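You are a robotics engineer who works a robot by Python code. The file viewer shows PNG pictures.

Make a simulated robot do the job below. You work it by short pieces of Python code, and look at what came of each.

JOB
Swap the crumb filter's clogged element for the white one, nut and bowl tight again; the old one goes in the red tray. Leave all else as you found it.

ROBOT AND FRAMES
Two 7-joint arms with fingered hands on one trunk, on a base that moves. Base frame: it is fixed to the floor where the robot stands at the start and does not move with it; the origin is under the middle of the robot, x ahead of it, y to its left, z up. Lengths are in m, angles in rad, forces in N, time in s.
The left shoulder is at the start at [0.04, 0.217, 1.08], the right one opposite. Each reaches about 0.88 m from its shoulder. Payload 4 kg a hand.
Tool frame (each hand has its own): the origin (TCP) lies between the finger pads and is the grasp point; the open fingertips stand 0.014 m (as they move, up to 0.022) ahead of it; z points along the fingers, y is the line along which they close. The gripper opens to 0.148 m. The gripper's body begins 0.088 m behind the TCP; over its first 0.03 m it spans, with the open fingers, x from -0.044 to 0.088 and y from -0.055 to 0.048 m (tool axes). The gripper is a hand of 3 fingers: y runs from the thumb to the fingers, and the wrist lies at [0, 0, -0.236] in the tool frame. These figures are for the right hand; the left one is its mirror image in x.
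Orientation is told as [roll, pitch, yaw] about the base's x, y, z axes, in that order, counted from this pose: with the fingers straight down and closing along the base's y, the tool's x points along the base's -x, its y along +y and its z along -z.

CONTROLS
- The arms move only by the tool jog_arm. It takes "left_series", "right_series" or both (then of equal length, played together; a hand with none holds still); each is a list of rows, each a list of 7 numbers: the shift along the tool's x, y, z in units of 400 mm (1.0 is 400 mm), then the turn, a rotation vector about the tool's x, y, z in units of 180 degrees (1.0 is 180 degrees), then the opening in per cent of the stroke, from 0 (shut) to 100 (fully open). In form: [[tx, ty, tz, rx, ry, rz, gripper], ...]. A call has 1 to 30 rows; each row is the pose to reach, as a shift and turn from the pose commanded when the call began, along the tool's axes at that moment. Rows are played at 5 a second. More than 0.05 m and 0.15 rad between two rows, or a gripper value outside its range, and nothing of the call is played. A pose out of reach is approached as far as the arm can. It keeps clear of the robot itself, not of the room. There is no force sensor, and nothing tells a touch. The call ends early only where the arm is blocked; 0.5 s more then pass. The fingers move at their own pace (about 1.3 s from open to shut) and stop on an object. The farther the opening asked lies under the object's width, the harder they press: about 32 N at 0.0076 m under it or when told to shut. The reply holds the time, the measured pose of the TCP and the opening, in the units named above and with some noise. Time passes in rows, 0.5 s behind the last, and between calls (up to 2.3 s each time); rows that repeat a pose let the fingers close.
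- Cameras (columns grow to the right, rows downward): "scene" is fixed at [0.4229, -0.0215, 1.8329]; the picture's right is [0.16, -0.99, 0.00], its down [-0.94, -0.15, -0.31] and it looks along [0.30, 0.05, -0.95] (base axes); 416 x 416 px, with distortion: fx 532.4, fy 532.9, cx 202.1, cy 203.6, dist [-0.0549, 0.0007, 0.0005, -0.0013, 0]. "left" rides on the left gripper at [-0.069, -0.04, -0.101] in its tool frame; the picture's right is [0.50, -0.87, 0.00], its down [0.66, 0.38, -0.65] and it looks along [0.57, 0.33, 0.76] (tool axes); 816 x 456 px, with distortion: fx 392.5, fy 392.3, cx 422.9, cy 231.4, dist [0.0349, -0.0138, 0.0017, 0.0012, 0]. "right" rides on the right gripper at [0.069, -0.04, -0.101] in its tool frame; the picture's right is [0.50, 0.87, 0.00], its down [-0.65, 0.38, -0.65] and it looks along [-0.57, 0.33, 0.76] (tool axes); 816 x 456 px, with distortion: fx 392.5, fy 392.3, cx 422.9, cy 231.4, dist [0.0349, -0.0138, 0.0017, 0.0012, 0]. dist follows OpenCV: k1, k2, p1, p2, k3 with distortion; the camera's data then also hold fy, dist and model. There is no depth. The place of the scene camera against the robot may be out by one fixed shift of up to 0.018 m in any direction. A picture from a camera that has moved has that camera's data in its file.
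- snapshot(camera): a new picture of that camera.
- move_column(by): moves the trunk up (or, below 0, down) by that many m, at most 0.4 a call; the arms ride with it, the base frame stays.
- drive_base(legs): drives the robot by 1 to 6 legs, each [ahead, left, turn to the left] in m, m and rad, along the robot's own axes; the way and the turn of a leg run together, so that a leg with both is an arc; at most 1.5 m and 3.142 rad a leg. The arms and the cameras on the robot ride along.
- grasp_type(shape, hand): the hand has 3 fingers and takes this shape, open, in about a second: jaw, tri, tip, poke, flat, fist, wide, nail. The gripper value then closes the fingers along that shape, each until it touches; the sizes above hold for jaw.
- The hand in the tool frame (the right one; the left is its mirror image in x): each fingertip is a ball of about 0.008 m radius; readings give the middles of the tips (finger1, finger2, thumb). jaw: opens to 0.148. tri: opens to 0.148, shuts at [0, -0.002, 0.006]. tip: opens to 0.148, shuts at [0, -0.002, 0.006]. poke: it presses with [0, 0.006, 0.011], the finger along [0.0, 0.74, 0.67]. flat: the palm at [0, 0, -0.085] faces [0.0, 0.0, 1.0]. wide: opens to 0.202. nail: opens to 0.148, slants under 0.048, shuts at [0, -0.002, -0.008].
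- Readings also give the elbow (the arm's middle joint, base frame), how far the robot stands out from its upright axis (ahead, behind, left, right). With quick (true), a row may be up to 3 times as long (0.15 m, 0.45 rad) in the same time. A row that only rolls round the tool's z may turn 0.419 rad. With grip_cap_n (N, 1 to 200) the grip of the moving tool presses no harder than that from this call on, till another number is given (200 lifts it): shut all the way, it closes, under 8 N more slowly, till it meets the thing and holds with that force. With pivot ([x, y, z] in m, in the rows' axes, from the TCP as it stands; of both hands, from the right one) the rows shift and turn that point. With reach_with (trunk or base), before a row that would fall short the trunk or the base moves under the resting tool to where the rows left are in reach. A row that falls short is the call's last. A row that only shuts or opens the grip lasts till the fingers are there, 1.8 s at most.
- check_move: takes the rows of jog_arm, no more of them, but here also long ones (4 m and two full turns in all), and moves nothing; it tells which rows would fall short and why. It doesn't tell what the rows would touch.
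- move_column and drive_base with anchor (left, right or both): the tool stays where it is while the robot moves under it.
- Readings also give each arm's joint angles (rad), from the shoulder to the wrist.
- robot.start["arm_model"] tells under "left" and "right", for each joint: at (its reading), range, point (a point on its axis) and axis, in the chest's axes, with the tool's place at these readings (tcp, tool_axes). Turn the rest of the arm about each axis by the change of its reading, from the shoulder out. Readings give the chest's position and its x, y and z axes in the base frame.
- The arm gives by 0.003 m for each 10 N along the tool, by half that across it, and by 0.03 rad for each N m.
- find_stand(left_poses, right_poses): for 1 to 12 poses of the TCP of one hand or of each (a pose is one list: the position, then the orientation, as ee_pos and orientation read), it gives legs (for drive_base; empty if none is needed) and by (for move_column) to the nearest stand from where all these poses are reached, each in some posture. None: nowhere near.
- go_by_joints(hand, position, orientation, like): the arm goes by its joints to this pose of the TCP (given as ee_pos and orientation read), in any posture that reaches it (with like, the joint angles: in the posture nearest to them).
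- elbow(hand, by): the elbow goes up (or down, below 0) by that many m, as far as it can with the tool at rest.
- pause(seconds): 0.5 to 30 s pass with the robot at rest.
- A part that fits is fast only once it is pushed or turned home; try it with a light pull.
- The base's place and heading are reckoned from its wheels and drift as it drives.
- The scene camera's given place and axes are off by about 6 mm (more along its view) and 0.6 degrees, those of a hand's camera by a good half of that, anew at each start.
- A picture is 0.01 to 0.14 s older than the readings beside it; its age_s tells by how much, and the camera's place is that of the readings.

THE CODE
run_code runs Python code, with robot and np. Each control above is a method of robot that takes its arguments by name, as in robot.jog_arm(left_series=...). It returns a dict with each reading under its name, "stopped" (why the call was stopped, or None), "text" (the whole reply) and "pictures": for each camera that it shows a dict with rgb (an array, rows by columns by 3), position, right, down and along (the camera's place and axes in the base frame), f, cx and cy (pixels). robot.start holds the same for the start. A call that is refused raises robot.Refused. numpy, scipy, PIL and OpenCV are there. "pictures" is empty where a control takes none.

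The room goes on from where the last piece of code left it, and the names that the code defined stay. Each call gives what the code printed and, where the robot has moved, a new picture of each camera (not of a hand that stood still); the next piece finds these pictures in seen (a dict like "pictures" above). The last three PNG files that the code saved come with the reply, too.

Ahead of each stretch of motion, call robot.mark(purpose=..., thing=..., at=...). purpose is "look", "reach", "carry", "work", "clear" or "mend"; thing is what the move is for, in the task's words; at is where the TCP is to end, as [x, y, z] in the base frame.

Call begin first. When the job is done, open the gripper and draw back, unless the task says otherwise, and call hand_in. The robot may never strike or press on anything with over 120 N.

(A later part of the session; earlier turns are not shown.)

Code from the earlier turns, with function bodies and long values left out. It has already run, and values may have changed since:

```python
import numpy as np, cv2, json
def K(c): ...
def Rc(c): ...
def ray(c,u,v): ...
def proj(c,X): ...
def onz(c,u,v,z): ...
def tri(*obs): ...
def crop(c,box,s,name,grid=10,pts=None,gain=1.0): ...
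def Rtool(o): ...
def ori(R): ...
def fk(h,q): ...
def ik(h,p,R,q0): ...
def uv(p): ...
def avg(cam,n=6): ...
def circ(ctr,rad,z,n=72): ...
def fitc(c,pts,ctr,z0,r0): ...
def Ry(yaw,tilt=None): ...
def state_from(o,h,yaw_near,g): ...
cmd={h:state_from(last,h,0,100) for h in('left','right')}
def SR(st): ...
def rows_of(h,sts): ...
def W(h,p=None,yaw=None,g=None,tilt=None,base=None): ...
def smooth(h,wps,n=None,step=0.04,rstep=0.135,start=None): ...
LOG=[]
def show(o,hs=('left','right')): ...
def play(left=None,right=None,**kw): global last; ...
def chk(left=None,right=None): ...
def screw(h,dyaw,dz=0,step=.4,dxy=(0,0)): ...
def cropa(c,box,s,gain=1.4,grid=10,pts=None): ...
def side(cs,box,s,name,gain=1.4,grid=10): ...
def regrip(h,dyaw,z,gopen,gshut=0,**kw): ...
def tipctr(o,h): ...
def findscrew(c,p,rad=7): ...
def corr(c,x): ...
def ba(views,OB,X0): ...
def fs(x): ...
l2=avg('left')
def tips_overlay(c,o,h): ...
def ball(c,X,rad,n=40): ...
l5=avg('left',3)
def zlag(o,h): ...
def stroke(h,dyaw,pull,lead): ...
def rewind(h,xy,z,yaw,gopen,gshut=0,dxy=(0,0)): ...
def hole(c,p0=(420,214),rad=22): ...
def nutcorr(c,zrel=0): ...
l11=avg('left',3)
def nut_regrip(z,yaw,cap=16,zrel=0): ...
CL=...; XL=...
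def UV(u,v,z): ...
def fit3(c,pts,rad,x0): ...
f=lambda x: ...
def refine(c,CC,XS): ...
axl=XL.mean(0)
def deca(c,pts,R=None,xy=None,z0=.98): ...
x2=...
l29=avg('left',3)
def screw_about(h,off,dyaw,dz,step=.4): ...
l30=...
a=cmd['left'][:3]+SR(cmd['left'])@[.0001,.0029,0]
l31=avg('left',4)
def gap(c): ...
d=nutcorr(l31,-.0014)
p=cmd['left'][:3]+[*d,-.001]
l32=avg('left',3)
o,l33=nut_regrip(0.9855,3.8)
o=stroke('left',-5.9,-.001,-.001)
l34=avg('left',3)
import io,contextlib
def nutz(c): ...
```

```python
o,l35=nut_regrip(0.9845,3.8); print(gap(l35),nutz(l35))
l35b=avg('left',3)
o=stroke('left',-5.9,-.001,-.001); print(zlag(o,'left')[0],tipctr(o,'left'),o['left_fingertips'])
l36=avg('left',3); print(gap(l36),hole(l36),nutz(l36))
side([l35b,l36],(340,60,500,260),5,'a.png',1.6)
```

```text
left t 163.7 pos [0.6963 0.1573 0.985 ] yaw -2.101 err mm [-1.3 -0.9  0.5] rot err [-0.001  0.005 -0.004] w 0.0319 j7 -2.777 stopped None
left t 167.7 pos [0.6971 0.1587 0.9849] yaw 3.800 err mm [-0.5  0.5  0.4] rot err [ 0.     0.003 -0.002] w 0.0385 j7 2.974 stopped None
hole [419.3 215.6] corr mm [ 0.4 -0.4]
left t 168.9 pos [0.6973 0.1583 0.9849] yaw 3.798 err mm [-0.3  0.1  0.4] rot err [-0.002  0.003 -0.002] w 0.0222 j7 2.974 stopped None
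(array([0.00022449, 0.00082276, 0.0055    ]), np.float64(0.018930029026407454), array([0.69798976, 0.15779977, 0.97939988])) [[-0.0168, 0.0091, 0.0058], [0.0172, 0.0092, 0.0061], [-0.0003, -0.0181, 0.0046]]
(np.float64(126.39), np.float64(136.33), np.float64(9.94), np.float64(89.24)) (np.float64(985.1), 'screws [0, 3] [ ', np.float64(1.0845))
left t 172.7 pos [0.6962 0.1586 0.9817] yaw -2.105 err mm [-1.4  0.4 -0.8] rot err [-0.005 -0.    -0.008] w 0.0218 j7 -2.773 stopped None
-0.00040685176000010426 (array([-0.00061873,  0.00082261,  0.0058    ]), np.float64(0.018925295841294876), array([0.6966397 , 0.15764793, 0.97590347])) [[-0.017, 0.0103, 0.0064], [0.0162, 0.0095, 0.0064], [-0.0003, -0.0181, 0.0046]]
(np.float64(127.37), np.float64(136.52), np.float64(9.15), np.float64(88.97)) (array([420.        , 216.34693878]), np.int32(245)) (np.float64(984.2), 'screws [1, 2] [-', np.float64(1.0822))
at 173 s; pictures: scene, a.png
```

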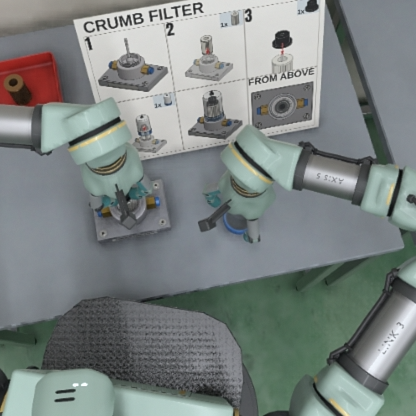

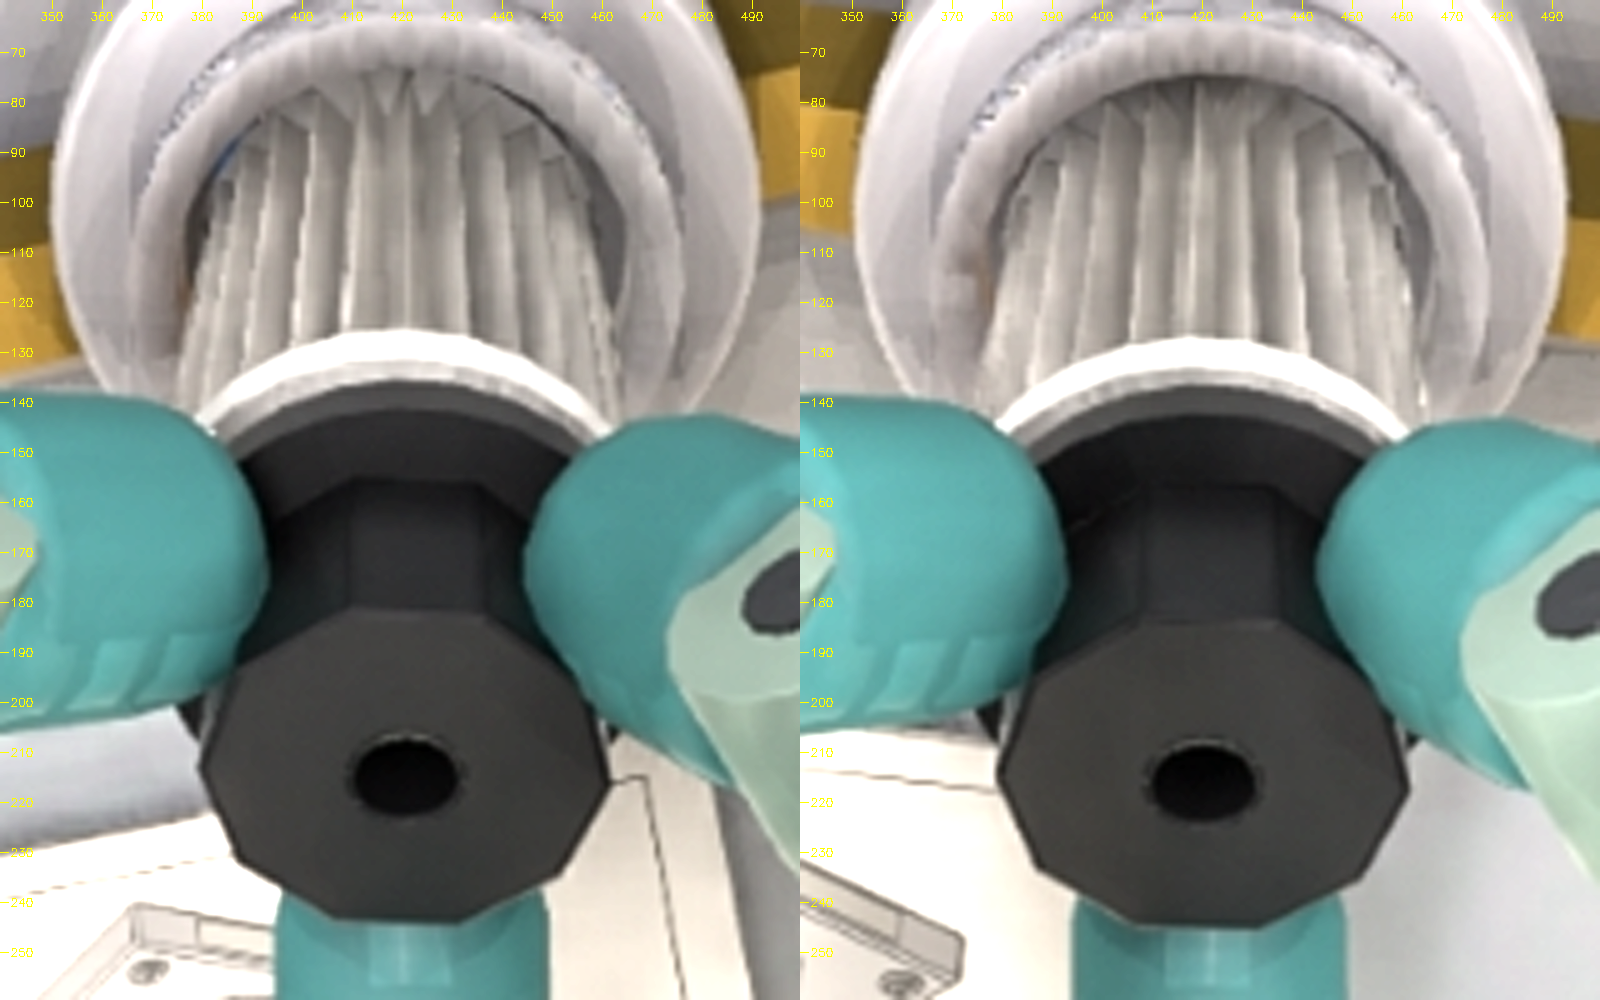

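```python
def phase(c):
    # turn of the nut's ten-sided top in the picture, from its lower outline
    g=c['rgb'].astype(np.float32).max(2); hp=hole(c)[0]; o_,d_=ray(c,*hp); ctr=o_+d_*.127
    ang=np.radians(np.arange(-100,101,2.)); fw=c['along'][:2]/np.linalg.norm(c['along'][:2]); rt=c['right'][:2]/np.linalg.norm(c['right'][:2])
    rs=np.arange(.0105,.0155,.00005); R=[]
    for a in ang:
        dv=np.r_[np.cos(a)*fw+np.sin(a)*rt,0]; px=proj(c,ctr+rs[:,None]*dv).astype(np.float32)
        v=cv2.remap(g,px[:,0][None],px[:,1][None],cv2.INTER_LINEAR)[0]; R.append(rs[np.argmax(np.convolve(np.diff(v),np.ones(5),'same'))])
    R=np.array(R); m=np.abs(ang)<np.radians(91)
    A=np.c_[np.ones_like(ang),np.cos(ang),np.sin(ang),np.cos(2*ang),np.sin(2*ang),np.cos(10*ang),np.sin(10*ang)][m]
    x=np.linalg.lstsq(A,R[m],rcond=None)[0]
    return round(float(np.degrees(np.arctan2(x[6],x[5]))/10),1),round(float(np.hypot(x[5],x[6])*1000),2)
print([(n_,phase(globals()[n_])) for n_ in 'l2 l3 l4 l5 l6 l35b l36 l29 l30'.split()])
o,l37=nut_regrip(0.9835,1.6,cap=26,zrel=-.0005)
l37=avg('left',3); print(phase(l37))
o=play(left=screw('left',-1.3,-.001,step=.3)); l38=avg('left',3); print(phase(l38),o['left_fingertips'],nutz(l38))
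side([l37,l38],(340,60,500,260),5,'a.png',1.6)
```

```text
[('l2', (-11.3, 0.24)), ('l3', (-10.3, 0.27)), ('l4', (17.4, 0.23)), ('l5', (-16.2, 0.29)), ('l6', (-4.5, 0.27)), ('l35b', (11.2, 0.19)), ('l36', (15.4, 0.18)), ('l29', (16.0, 0.32)), ('l30', (16.5, 0.22))]
left t 173.5 pos [0.6966 0.1584 0.9814] yaw -2.103 err mm [-1.   0.2 -2.1] rot err [-0.003  0.001 -0.004] w 0.0306 j7 -2.772 stopped None
left t 176.4 pos [0.6988 0.1578 0.9845] yaw 1.597 err mm [ 1.2 -0.4  1. ] rot err [-0.003  0.004 -0.006] w 0.0382 j7 0.887 stopped None
hole [417.4 213.8] corr mm [-1.   0.5]
left t 177.9 pos [0.6969 0.1583 0.9828] yaw 1.597 err mm [ 0.3 -0.5 -0.7] rot err [-0.003  0.006  0.   ] w 0.0232 j7 0.887 stopped None
(array([ 0.00014682, -0.00041091,  0.00576667]), np.float64(0.01868916495969629), array([0.69731371, 0.15819859, 0.97703256])) [[-0.016, 0.009, 0.0063], [0.0158, 0.0098, 0.0056], [0.0002, -0.0191, 0.0054]]
(-13.3, 0.22)
left t 179.7 pos [0.6971 0.1588 0.9824] yaw 0.296 err mm [ 0.5  0.  -0.1] rot err [-0.004  0.008 -0.003] w 0.0232 j7 -0.391 stopped None
(-17.6, 0.13) [[-0.016, 0.009, 0.0063], [0.0158, 0.0098, 0.0056], [0.0002, -0.0191, 0.0054]] (np.float64(984.1), 'screws [0, 3] [-', np.float64(1.083))
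at 180 s; pictures: scene, left, a.png
```

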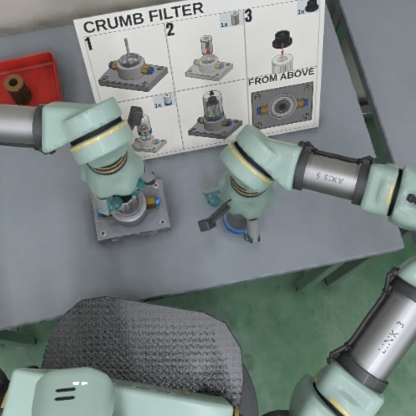

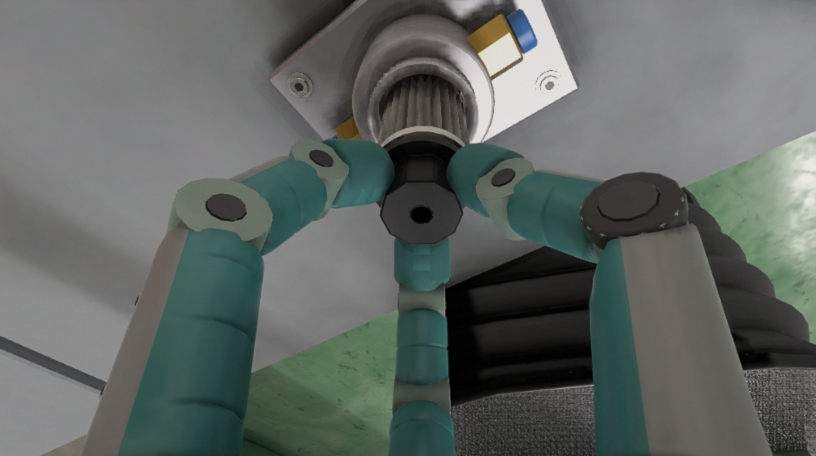

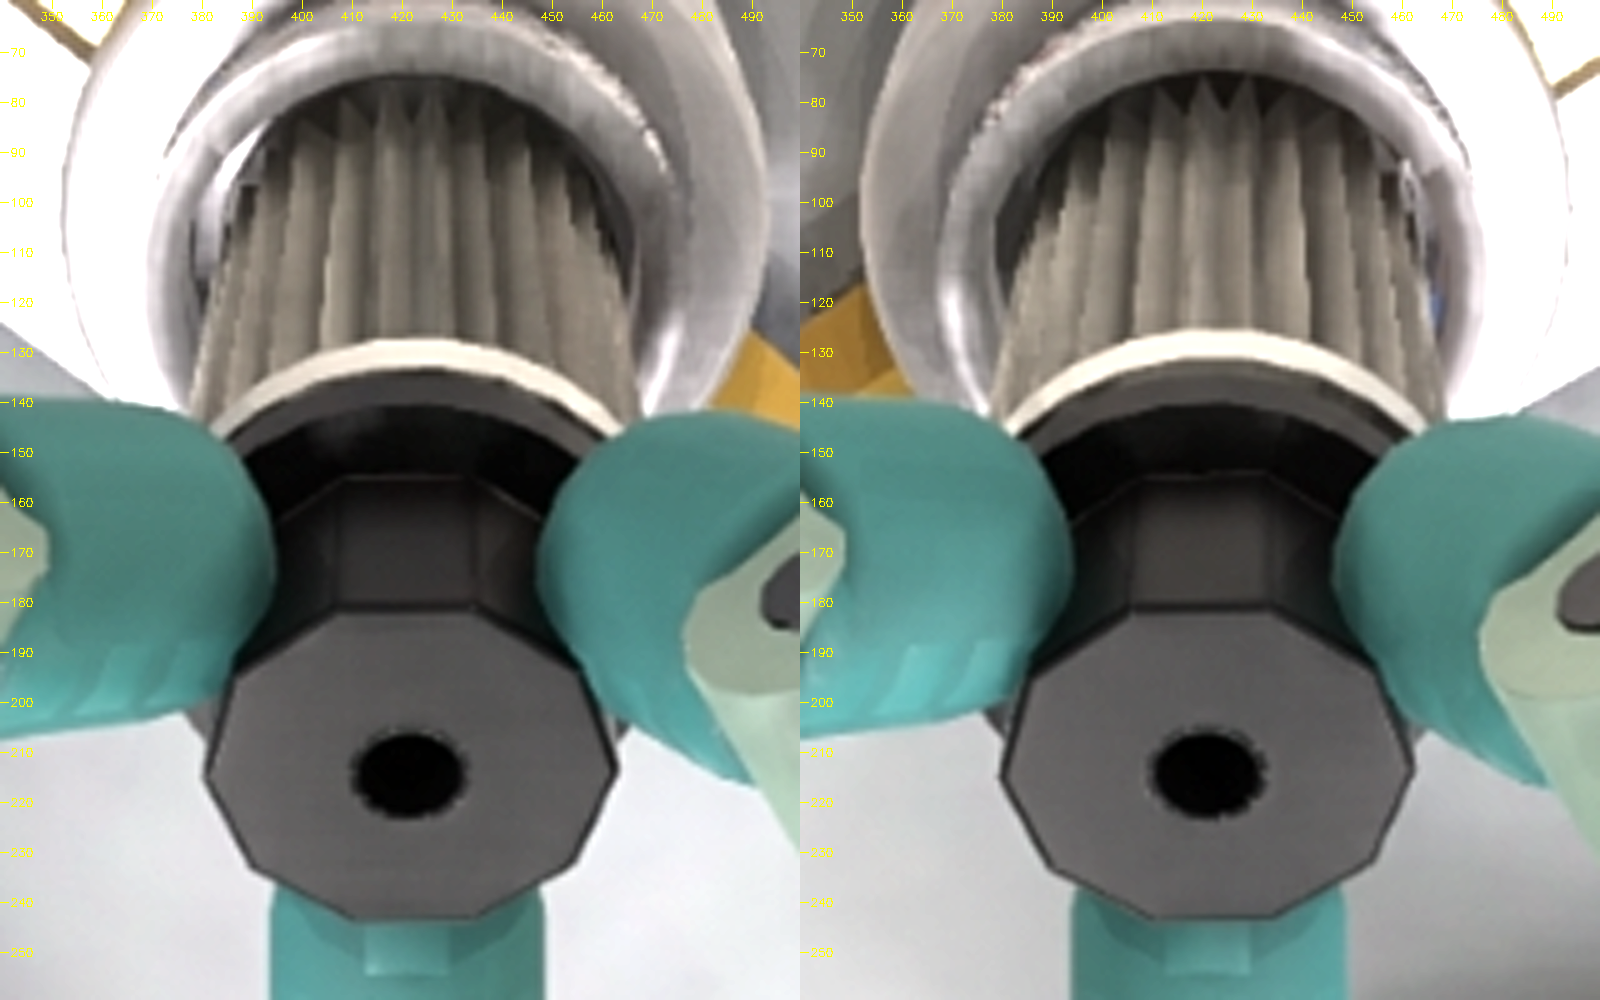

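```python
y0=cmd['left'][3]
o=play(left=[W('left',yaw=y0-d) for d in(.15,.3,.45)]); l39=avg('left',3); print(phase(l39),o['left_fingertips'],nutz(l39),o['left_joint angles'])
side([l38,l39],(340,60,500,260),5,'a.png',1.6)
```

```text
left t 181.0 pos [0.6969 0.1588 0.9823] yaw -0.152 err mm [ 0.3  0.  -0.2] rot err [-0.002  0.013 -0.008] w 0.0231 j7 -0.829 stopped None
(-12.6, 0.15) [[-0.0156, 0.0106, 0.0056], [0.0155, 0.0082, 0.0063], [0.0, -0.0178, 0.0052]] (np.float64(983.7), 'screws [0, 3] [ ', np.float64(1.0829)) [2.021, 0.482, -1.67, 1.997, -1.759, 1.845, -0.829]
at 181 s; pictures: scene, left, a.png
```

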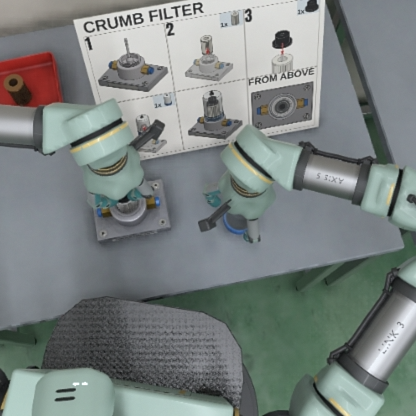

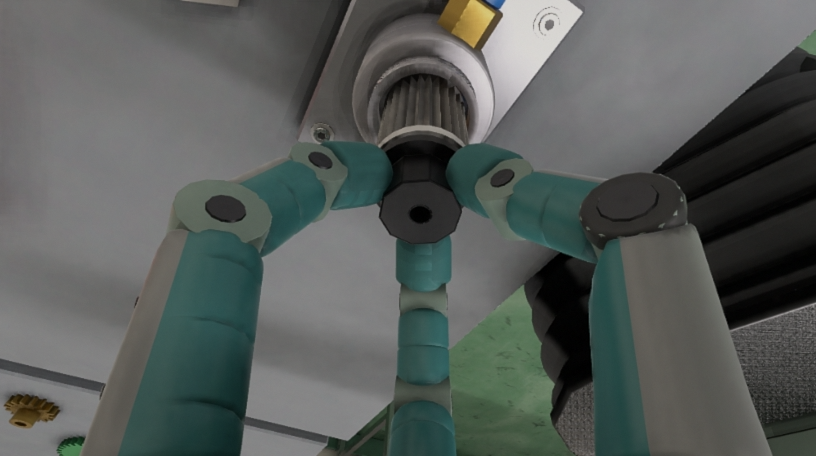

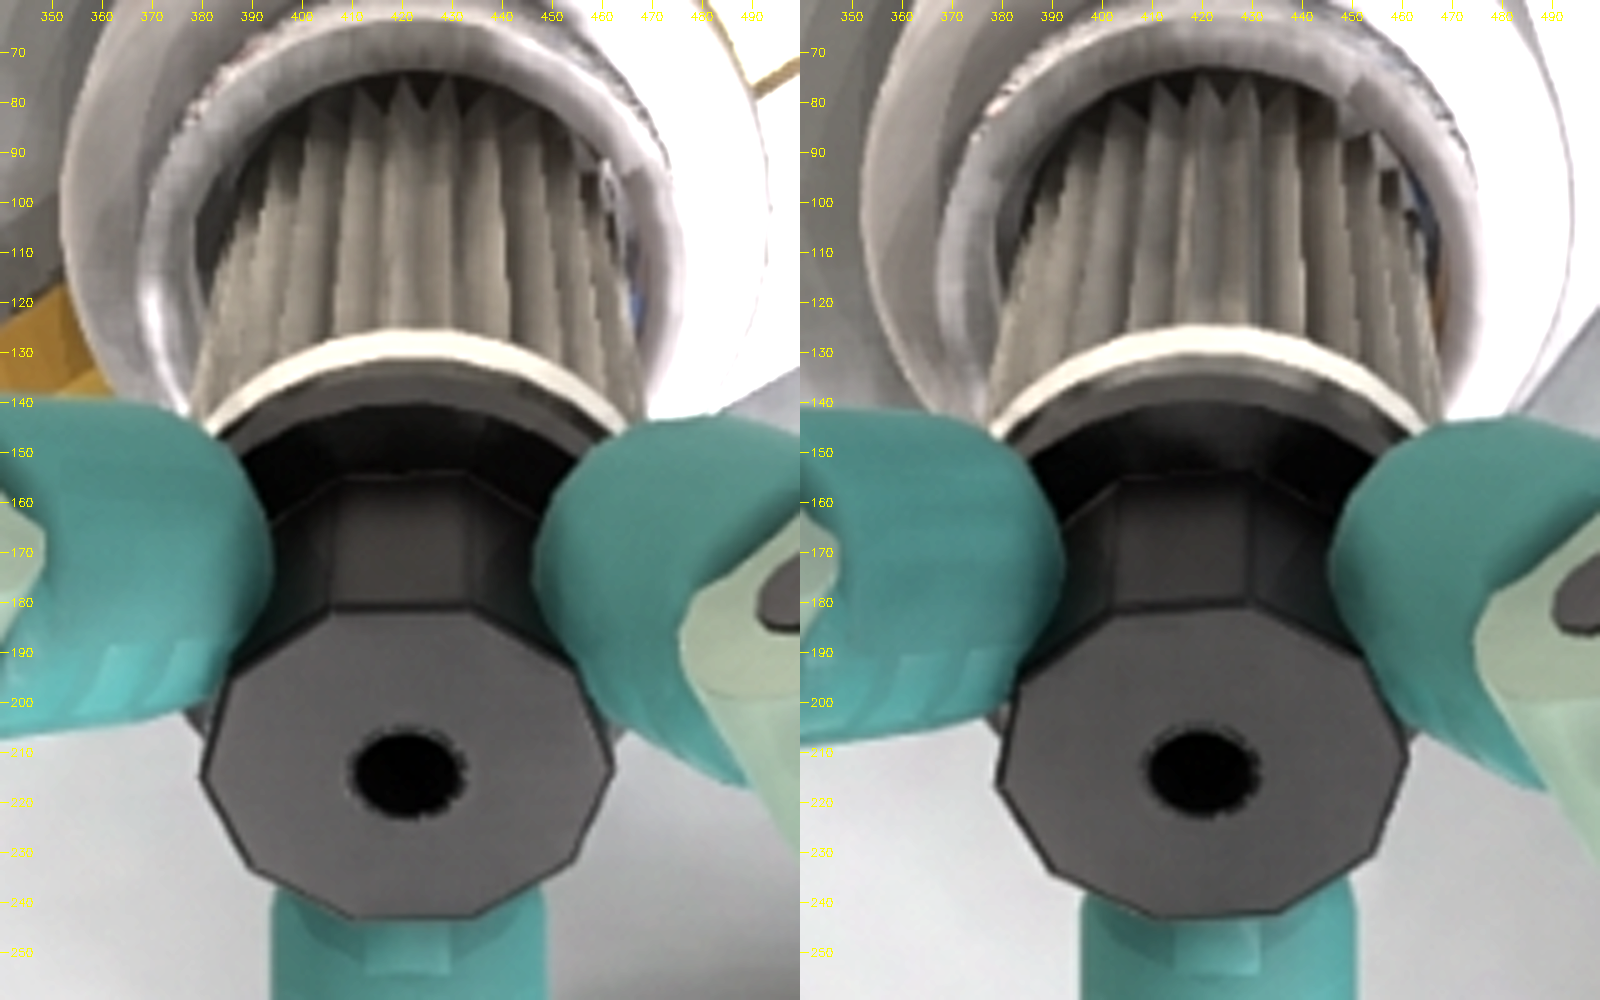

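```python
y0=cmd['left'][3]
o=play(left=[W('left',yaw=y0-d) for d in(.12,.25)]); l40=avg('left',3); print(phase(l40),o['left_fingertips'],nutz(l40),o['left_joint angles'])
side([l39,l40],(340,60,500,260),5,'a.png',1.6)
```

```text
left t 182.0 pos [0.6952 0.1594 0.9814] yaw -0.401 err mm [-1.4  0.6 -1.1] rot err [-0.001  0.007 -0.003] w 0.0233 j7 -1.077 stopped None
(-9.1, 0.11) [[-0.0142, 0.0108, 0.006], [0.0164, 0.0075, 0.0059], [0.0, -0.0178, 0.0052]] (np.float64(983.6), 'screws [] [0. 0.', np.float64(1.0828)) [2.028, 0.485, -1.681, 1.997, -1.744, 1.831, -1.077]
at 182 s; pictures: scene, left, a.png
```

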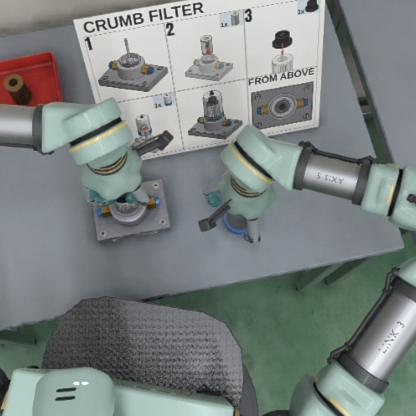

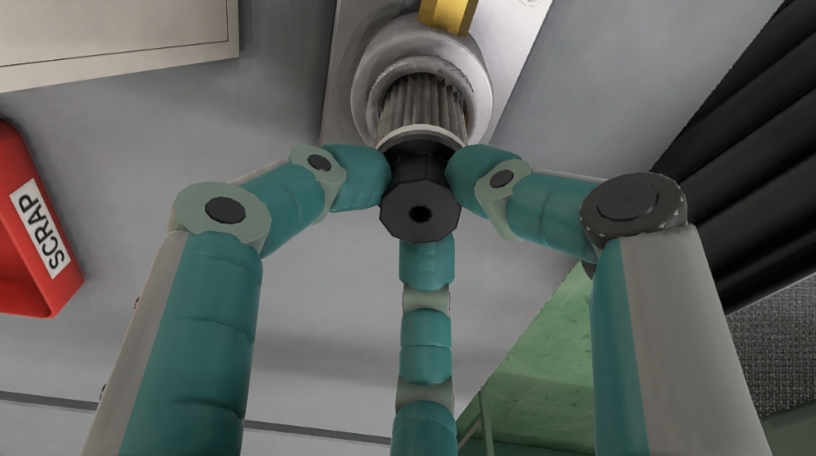

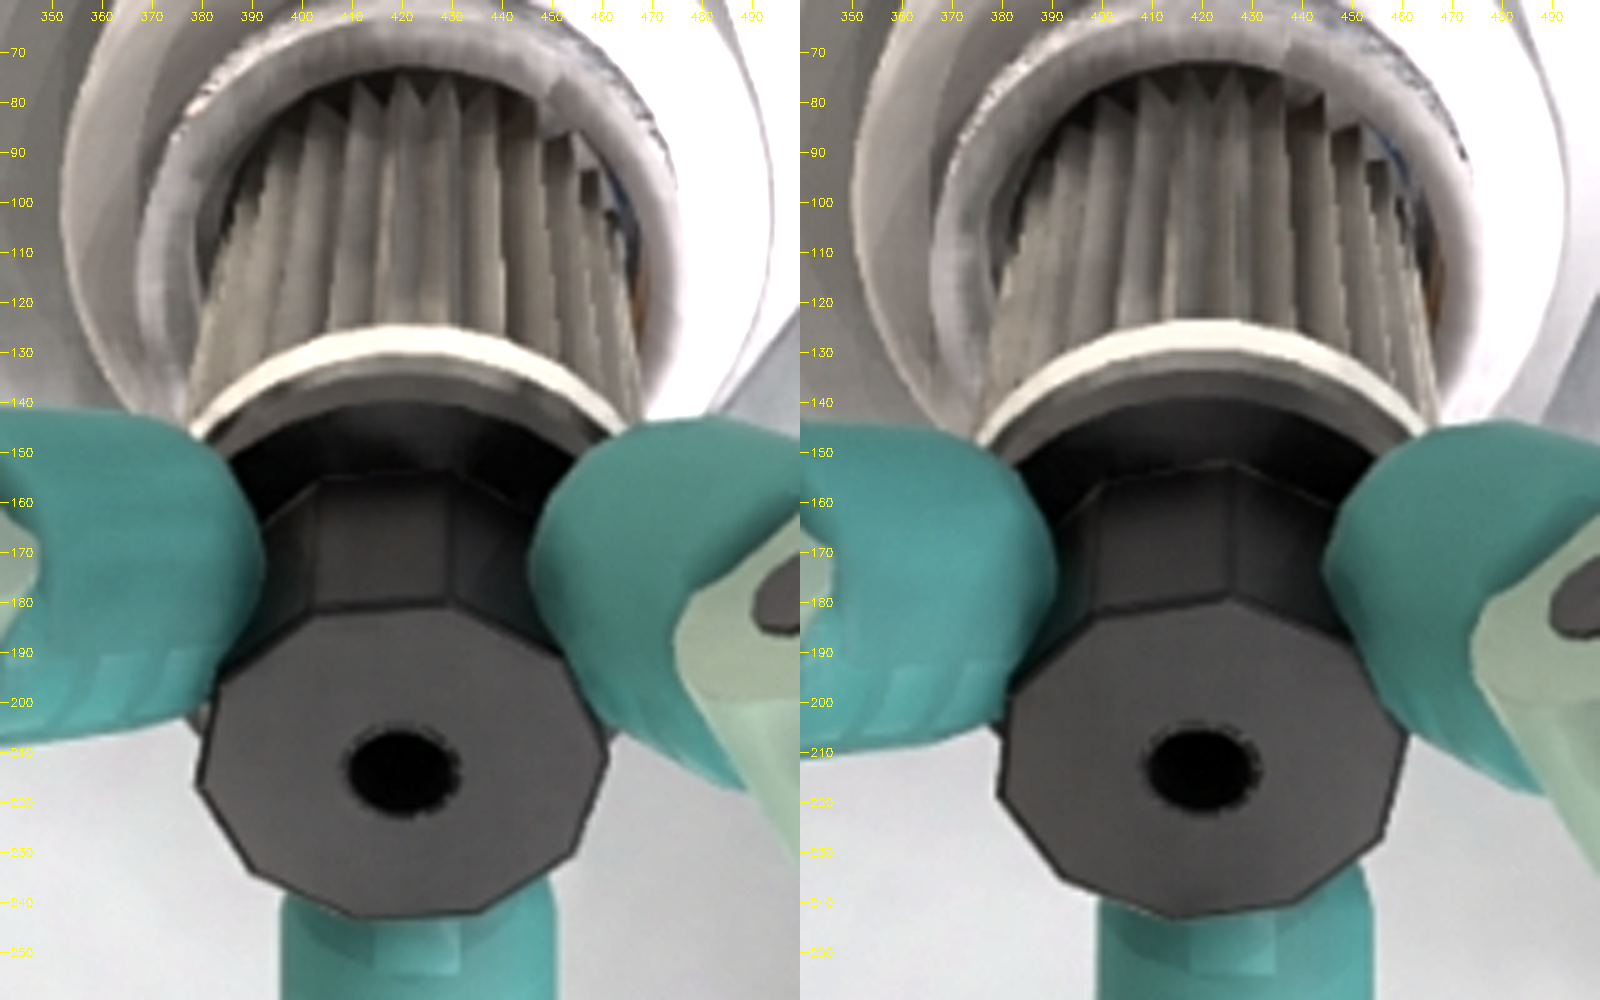

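```python
y0=cmd['left'][3]
o=play(left=[W('left',yaw=y0-d) for d in(.12,.25)]); l41=avg('left',3); print(phase(l41),o['left_fingertips'],nutz(l41),o['left_joint angles'])
side([l40,l41],(340,60,500,260),5,'a.png',1.6)
```

```text
left t 182.9 pos [0.6953 0.1593 0.9814] yaw -0.647 err mm [-1.3  0.5 -1.1] rot err [ 0.003  0.011 -0.007] w 0.0233 j7 -1.318 stopped None
(-11.2, 0.1) [[-0.0142, 0.0108, 0.006], [0.0164, 0.0075, 0.0059], [-0.0004, -0.0178, 0.0041]] (np.float64(982.6), 'screws [] [0. 0.', np.float64(1.0823)) [2.04, 0.48, -1.695, 1.997, -1.737, 1.819, -1.318]
at 183 s; pictures: scene, left, a.png
```

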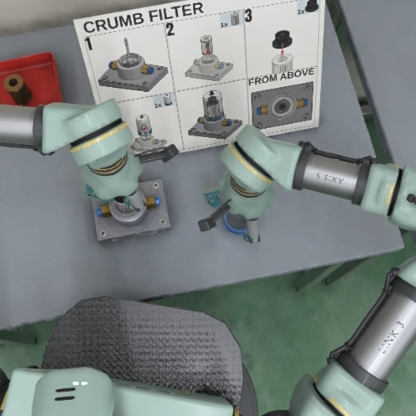

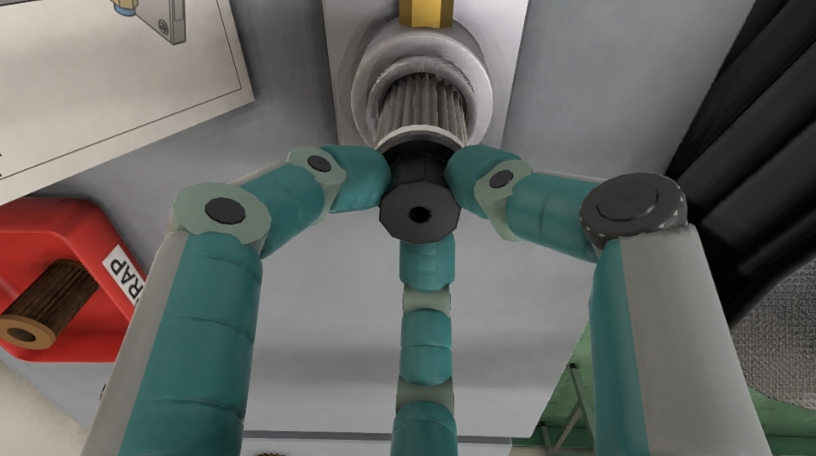

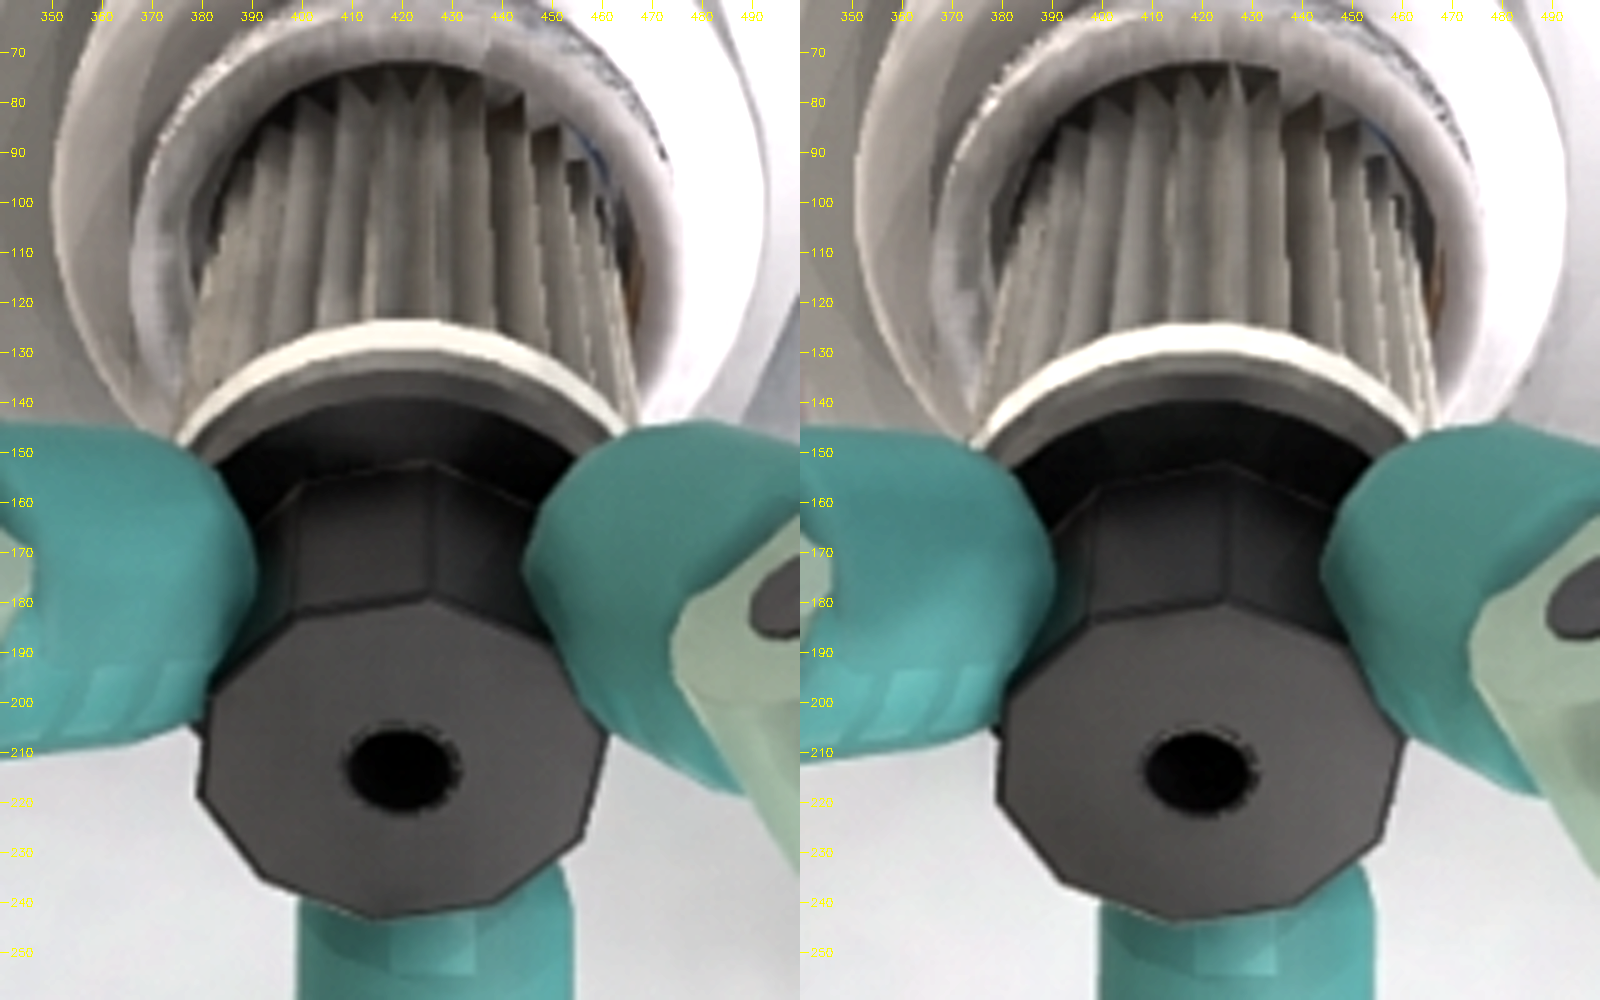

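```python
y0=cmd['left'][3]
o=play(left=[W('left',yaw=y0-d) for d in(.1,.2,.3)]); l42=avg('left',3); print(phase(l42),o['left_fingertips'],nutz(l42),o['left_joint angles'])
side([l41,l42],(340,60,500,260),5,'a.png',1.6)
```

```text
left t 184.0 pos [0.6957 0.1594 0.9813] yaw -0.947 err mm [-0.9  0.6 -1.2] rot err [ 0.003  0.01  -0.011] w 0.0233 j7 -1.613 stopped None
(-3.9, 0.21) [[-0.0145, 0.0117, 0.0057], [0.0185, 0.0053, 0.0057], [-0.0004, -0.0178, 0.0041]] (np.float64(984.0), 'screws [] [0. 0.', np.float64(1.0817)) [2.051, 0.482, -1.707, 2.0, -1.728, 1.803, -1.613]
at 184 s; pictures: scene, left, a.png
```

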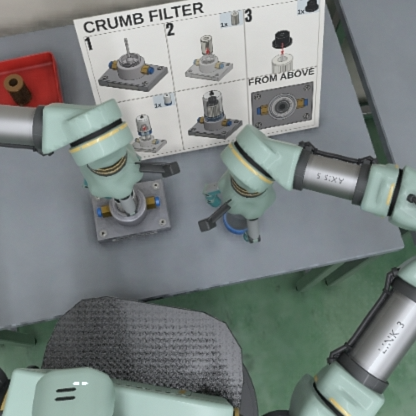

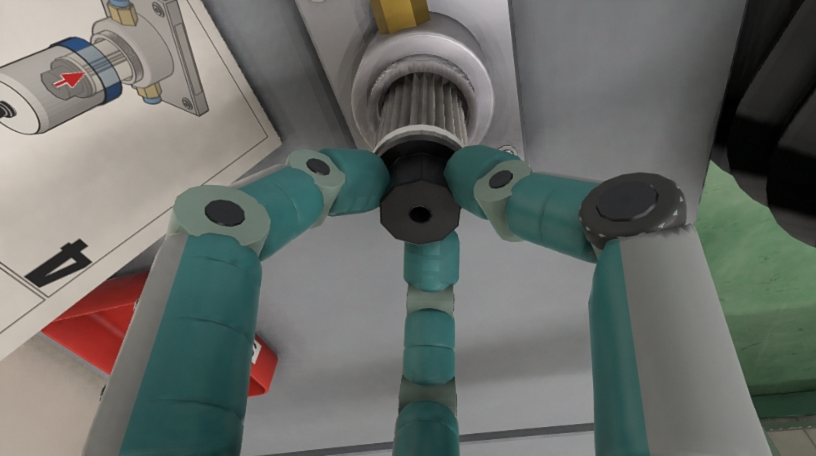

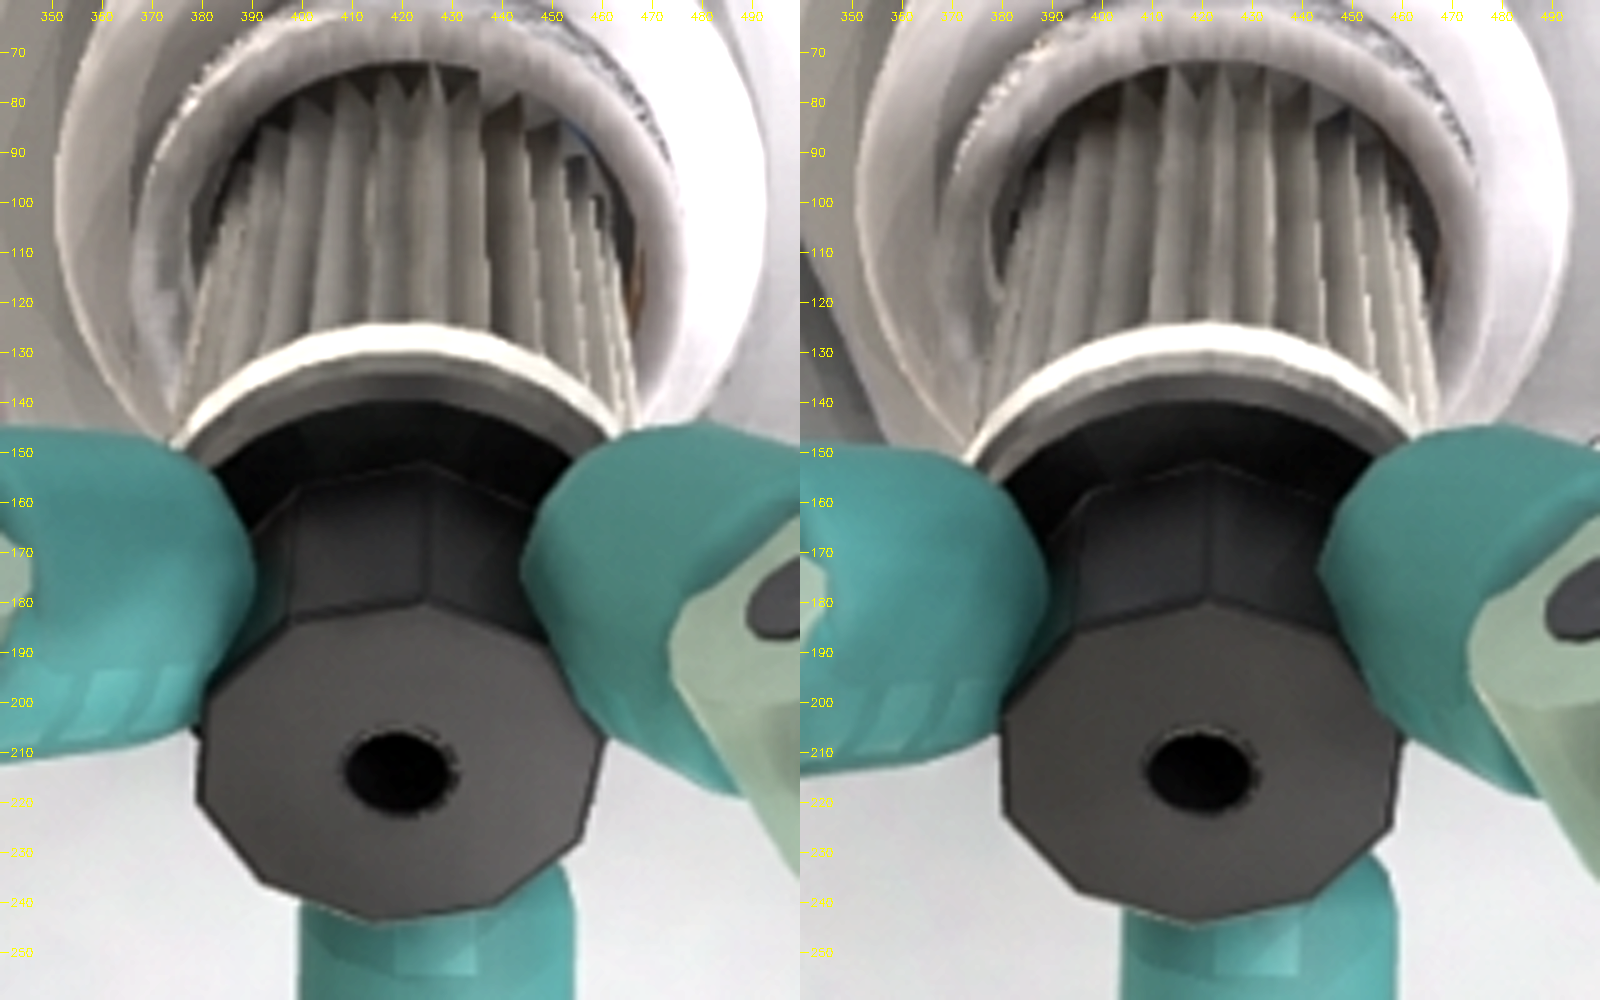

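```python
y0=cmd['left'][3]
o=play(left=[W('left',yaw=y0-d) for d in(.1,.2,.3)]); l43=avg('left',3); print(phase(l43),o['left_fingertips'],nutz(l43),o['left_joint angles'])
side([l42,l43],(340,60,500,260),5,'a.png',1.6)
```

```text
left t 185.1 pos [0.6963 0.1575 0.9817] yaw -1.246 err mm [-0.3 -1.3 -0.8] rot err [ 0.004  0.011 -0.012] w 0.0234 j7 -1.909 stopped None
(12.7, 0.25) [[-0.011, 0.0158, 0.0053], [0.0198, 0.002, 0.0055], [0.0003, -0.0169, 0.0039]] (np.float64(984.2), 'screws [1, 2] [-', np.float64(1.0825)) [2.059, 0.478, -1.719, 2.002, -1.717, 1.787, -1.909]
at 185 s; pictures: scene, left, a.png
```

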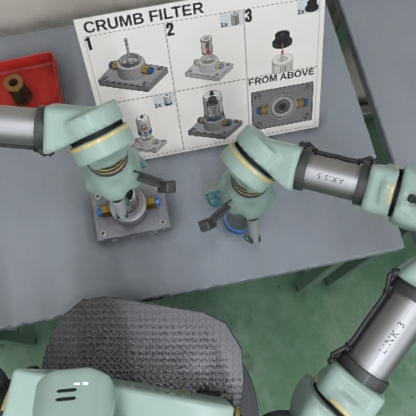

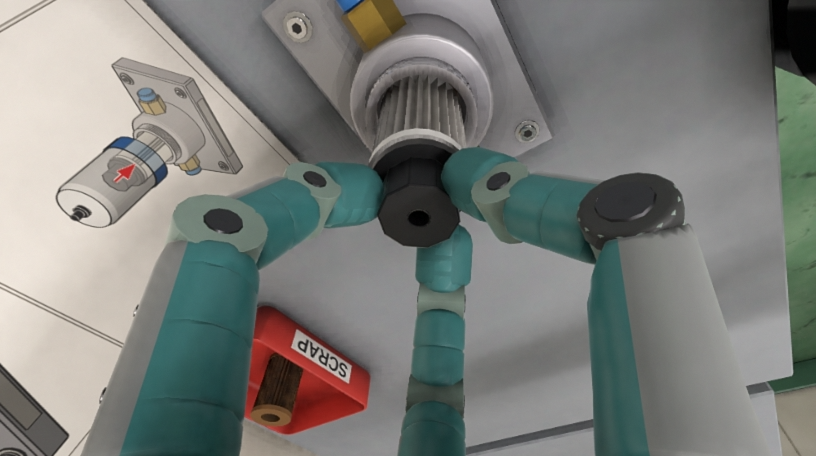

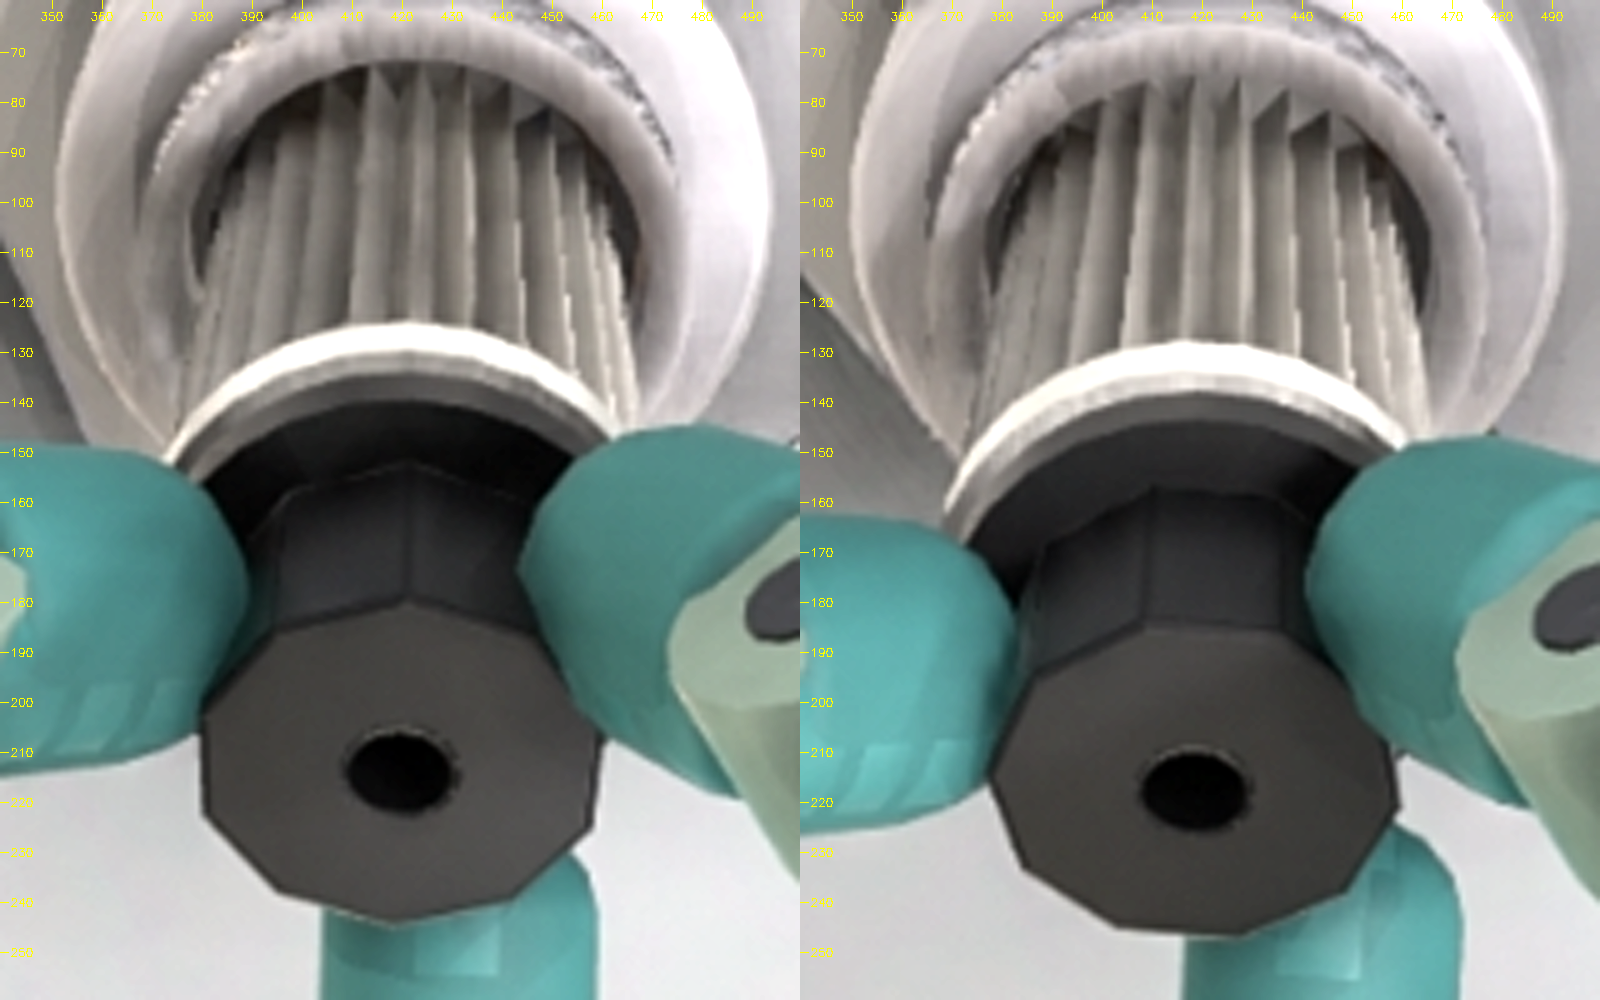

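```python
def rf(c):
    with contextlib.redirect_stdout(io.StringIO()): return refine(c,CL,XL)
xa,e_=deca(rf(l43),[(377.5,214.3),(384.3,233.5),(403,245.5),(428,247),(449,238),(459.7,221),(409,184),(436.5,185.3),(387,194.5)],xy=axl[:2],z0=.984); print(xa.round(4),e_,np.degrees(xa[3])%36)
xb,e_=deca(rf(l42),[(380,222.5),(395.5,238),(419,244.3),(442.5,239.5),(458.5,225),(421.3,179),(394.5,185.5),(379.7,202),(446,186.5)],xy=axl[:2],z0=.984); print(xb.round(4),e_,np.degrees(xb[3])%36)
print(np.degrees(x2[3])%36)
for t,c_,d in LOG[-8:]:
    m=state_from(d,'left',c_['left'][3],0); print(t,round(c_['left'][3],3),(m-c_['left'])[3:6].round(4))
```

```text
[0.696  0.1585 0.9839 0.325  0.0135] 0.8754417936195864 18.61969474744833
[0.6958 0.1584 0.9839 0.3818 0.0133] 2.3791885432089543 21.8728794265394
20.465966599884904
176.4 1.6 [-0.003   0.0042 -0.0059]
177.9 1.6 [-0.003   0.006   0.0002]
179.7 0.3 [-0.004   0.0082 -0.0027]
181.0 -0.15 [-0.002   0.0129 -0.0081]
182.0 -0.4 [-0.001   0.0074 -0.0031]
182.9 -0.65 [ 0.003  0.011 -0.007]
184.0 -0.95 [ 0.003   0.0104 -0.011 ]
185.1 -1.25 [ 0.0039  0.0114 -0.012 ]
at 185 s; pictures: none, as the robot has not moved
```

```python
y0=cmd['left'][3]
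o=play(left=[W('left',yaw=y0-d) for d in(.06,.12,.18)],grip_cap_n=32); l44=avg('left',3); print(phase(l44),o['left_fingertips'],nutz(l44),o['left_joint angles'])
side([l43,l44],(340,60,500,260),5,'a.png',1.6)
```

```text
left t 186.2 pos [0.6954 0.1562 0.9815] yaw -1.431 err mm [-1.2 -2.6 -1. ] rot err [-0.001  0.012 -0.01 ] w 0.0217 j7 -2.086 stopped None
(-10.5, 0.27) [[-0.0076, 0.0202, 0.0041], [0.0213, -0.005, 0.004], [0.0, -0.0156, 0.003]] (np.float64(983.9), 'screws [1, 2] [-', np.float64(1.0811)) [2.061, 0.476, -1.724, 2.004, -1.71, 1.777, -2.086]
at 186 s; pictures: scene, left, a.png
```

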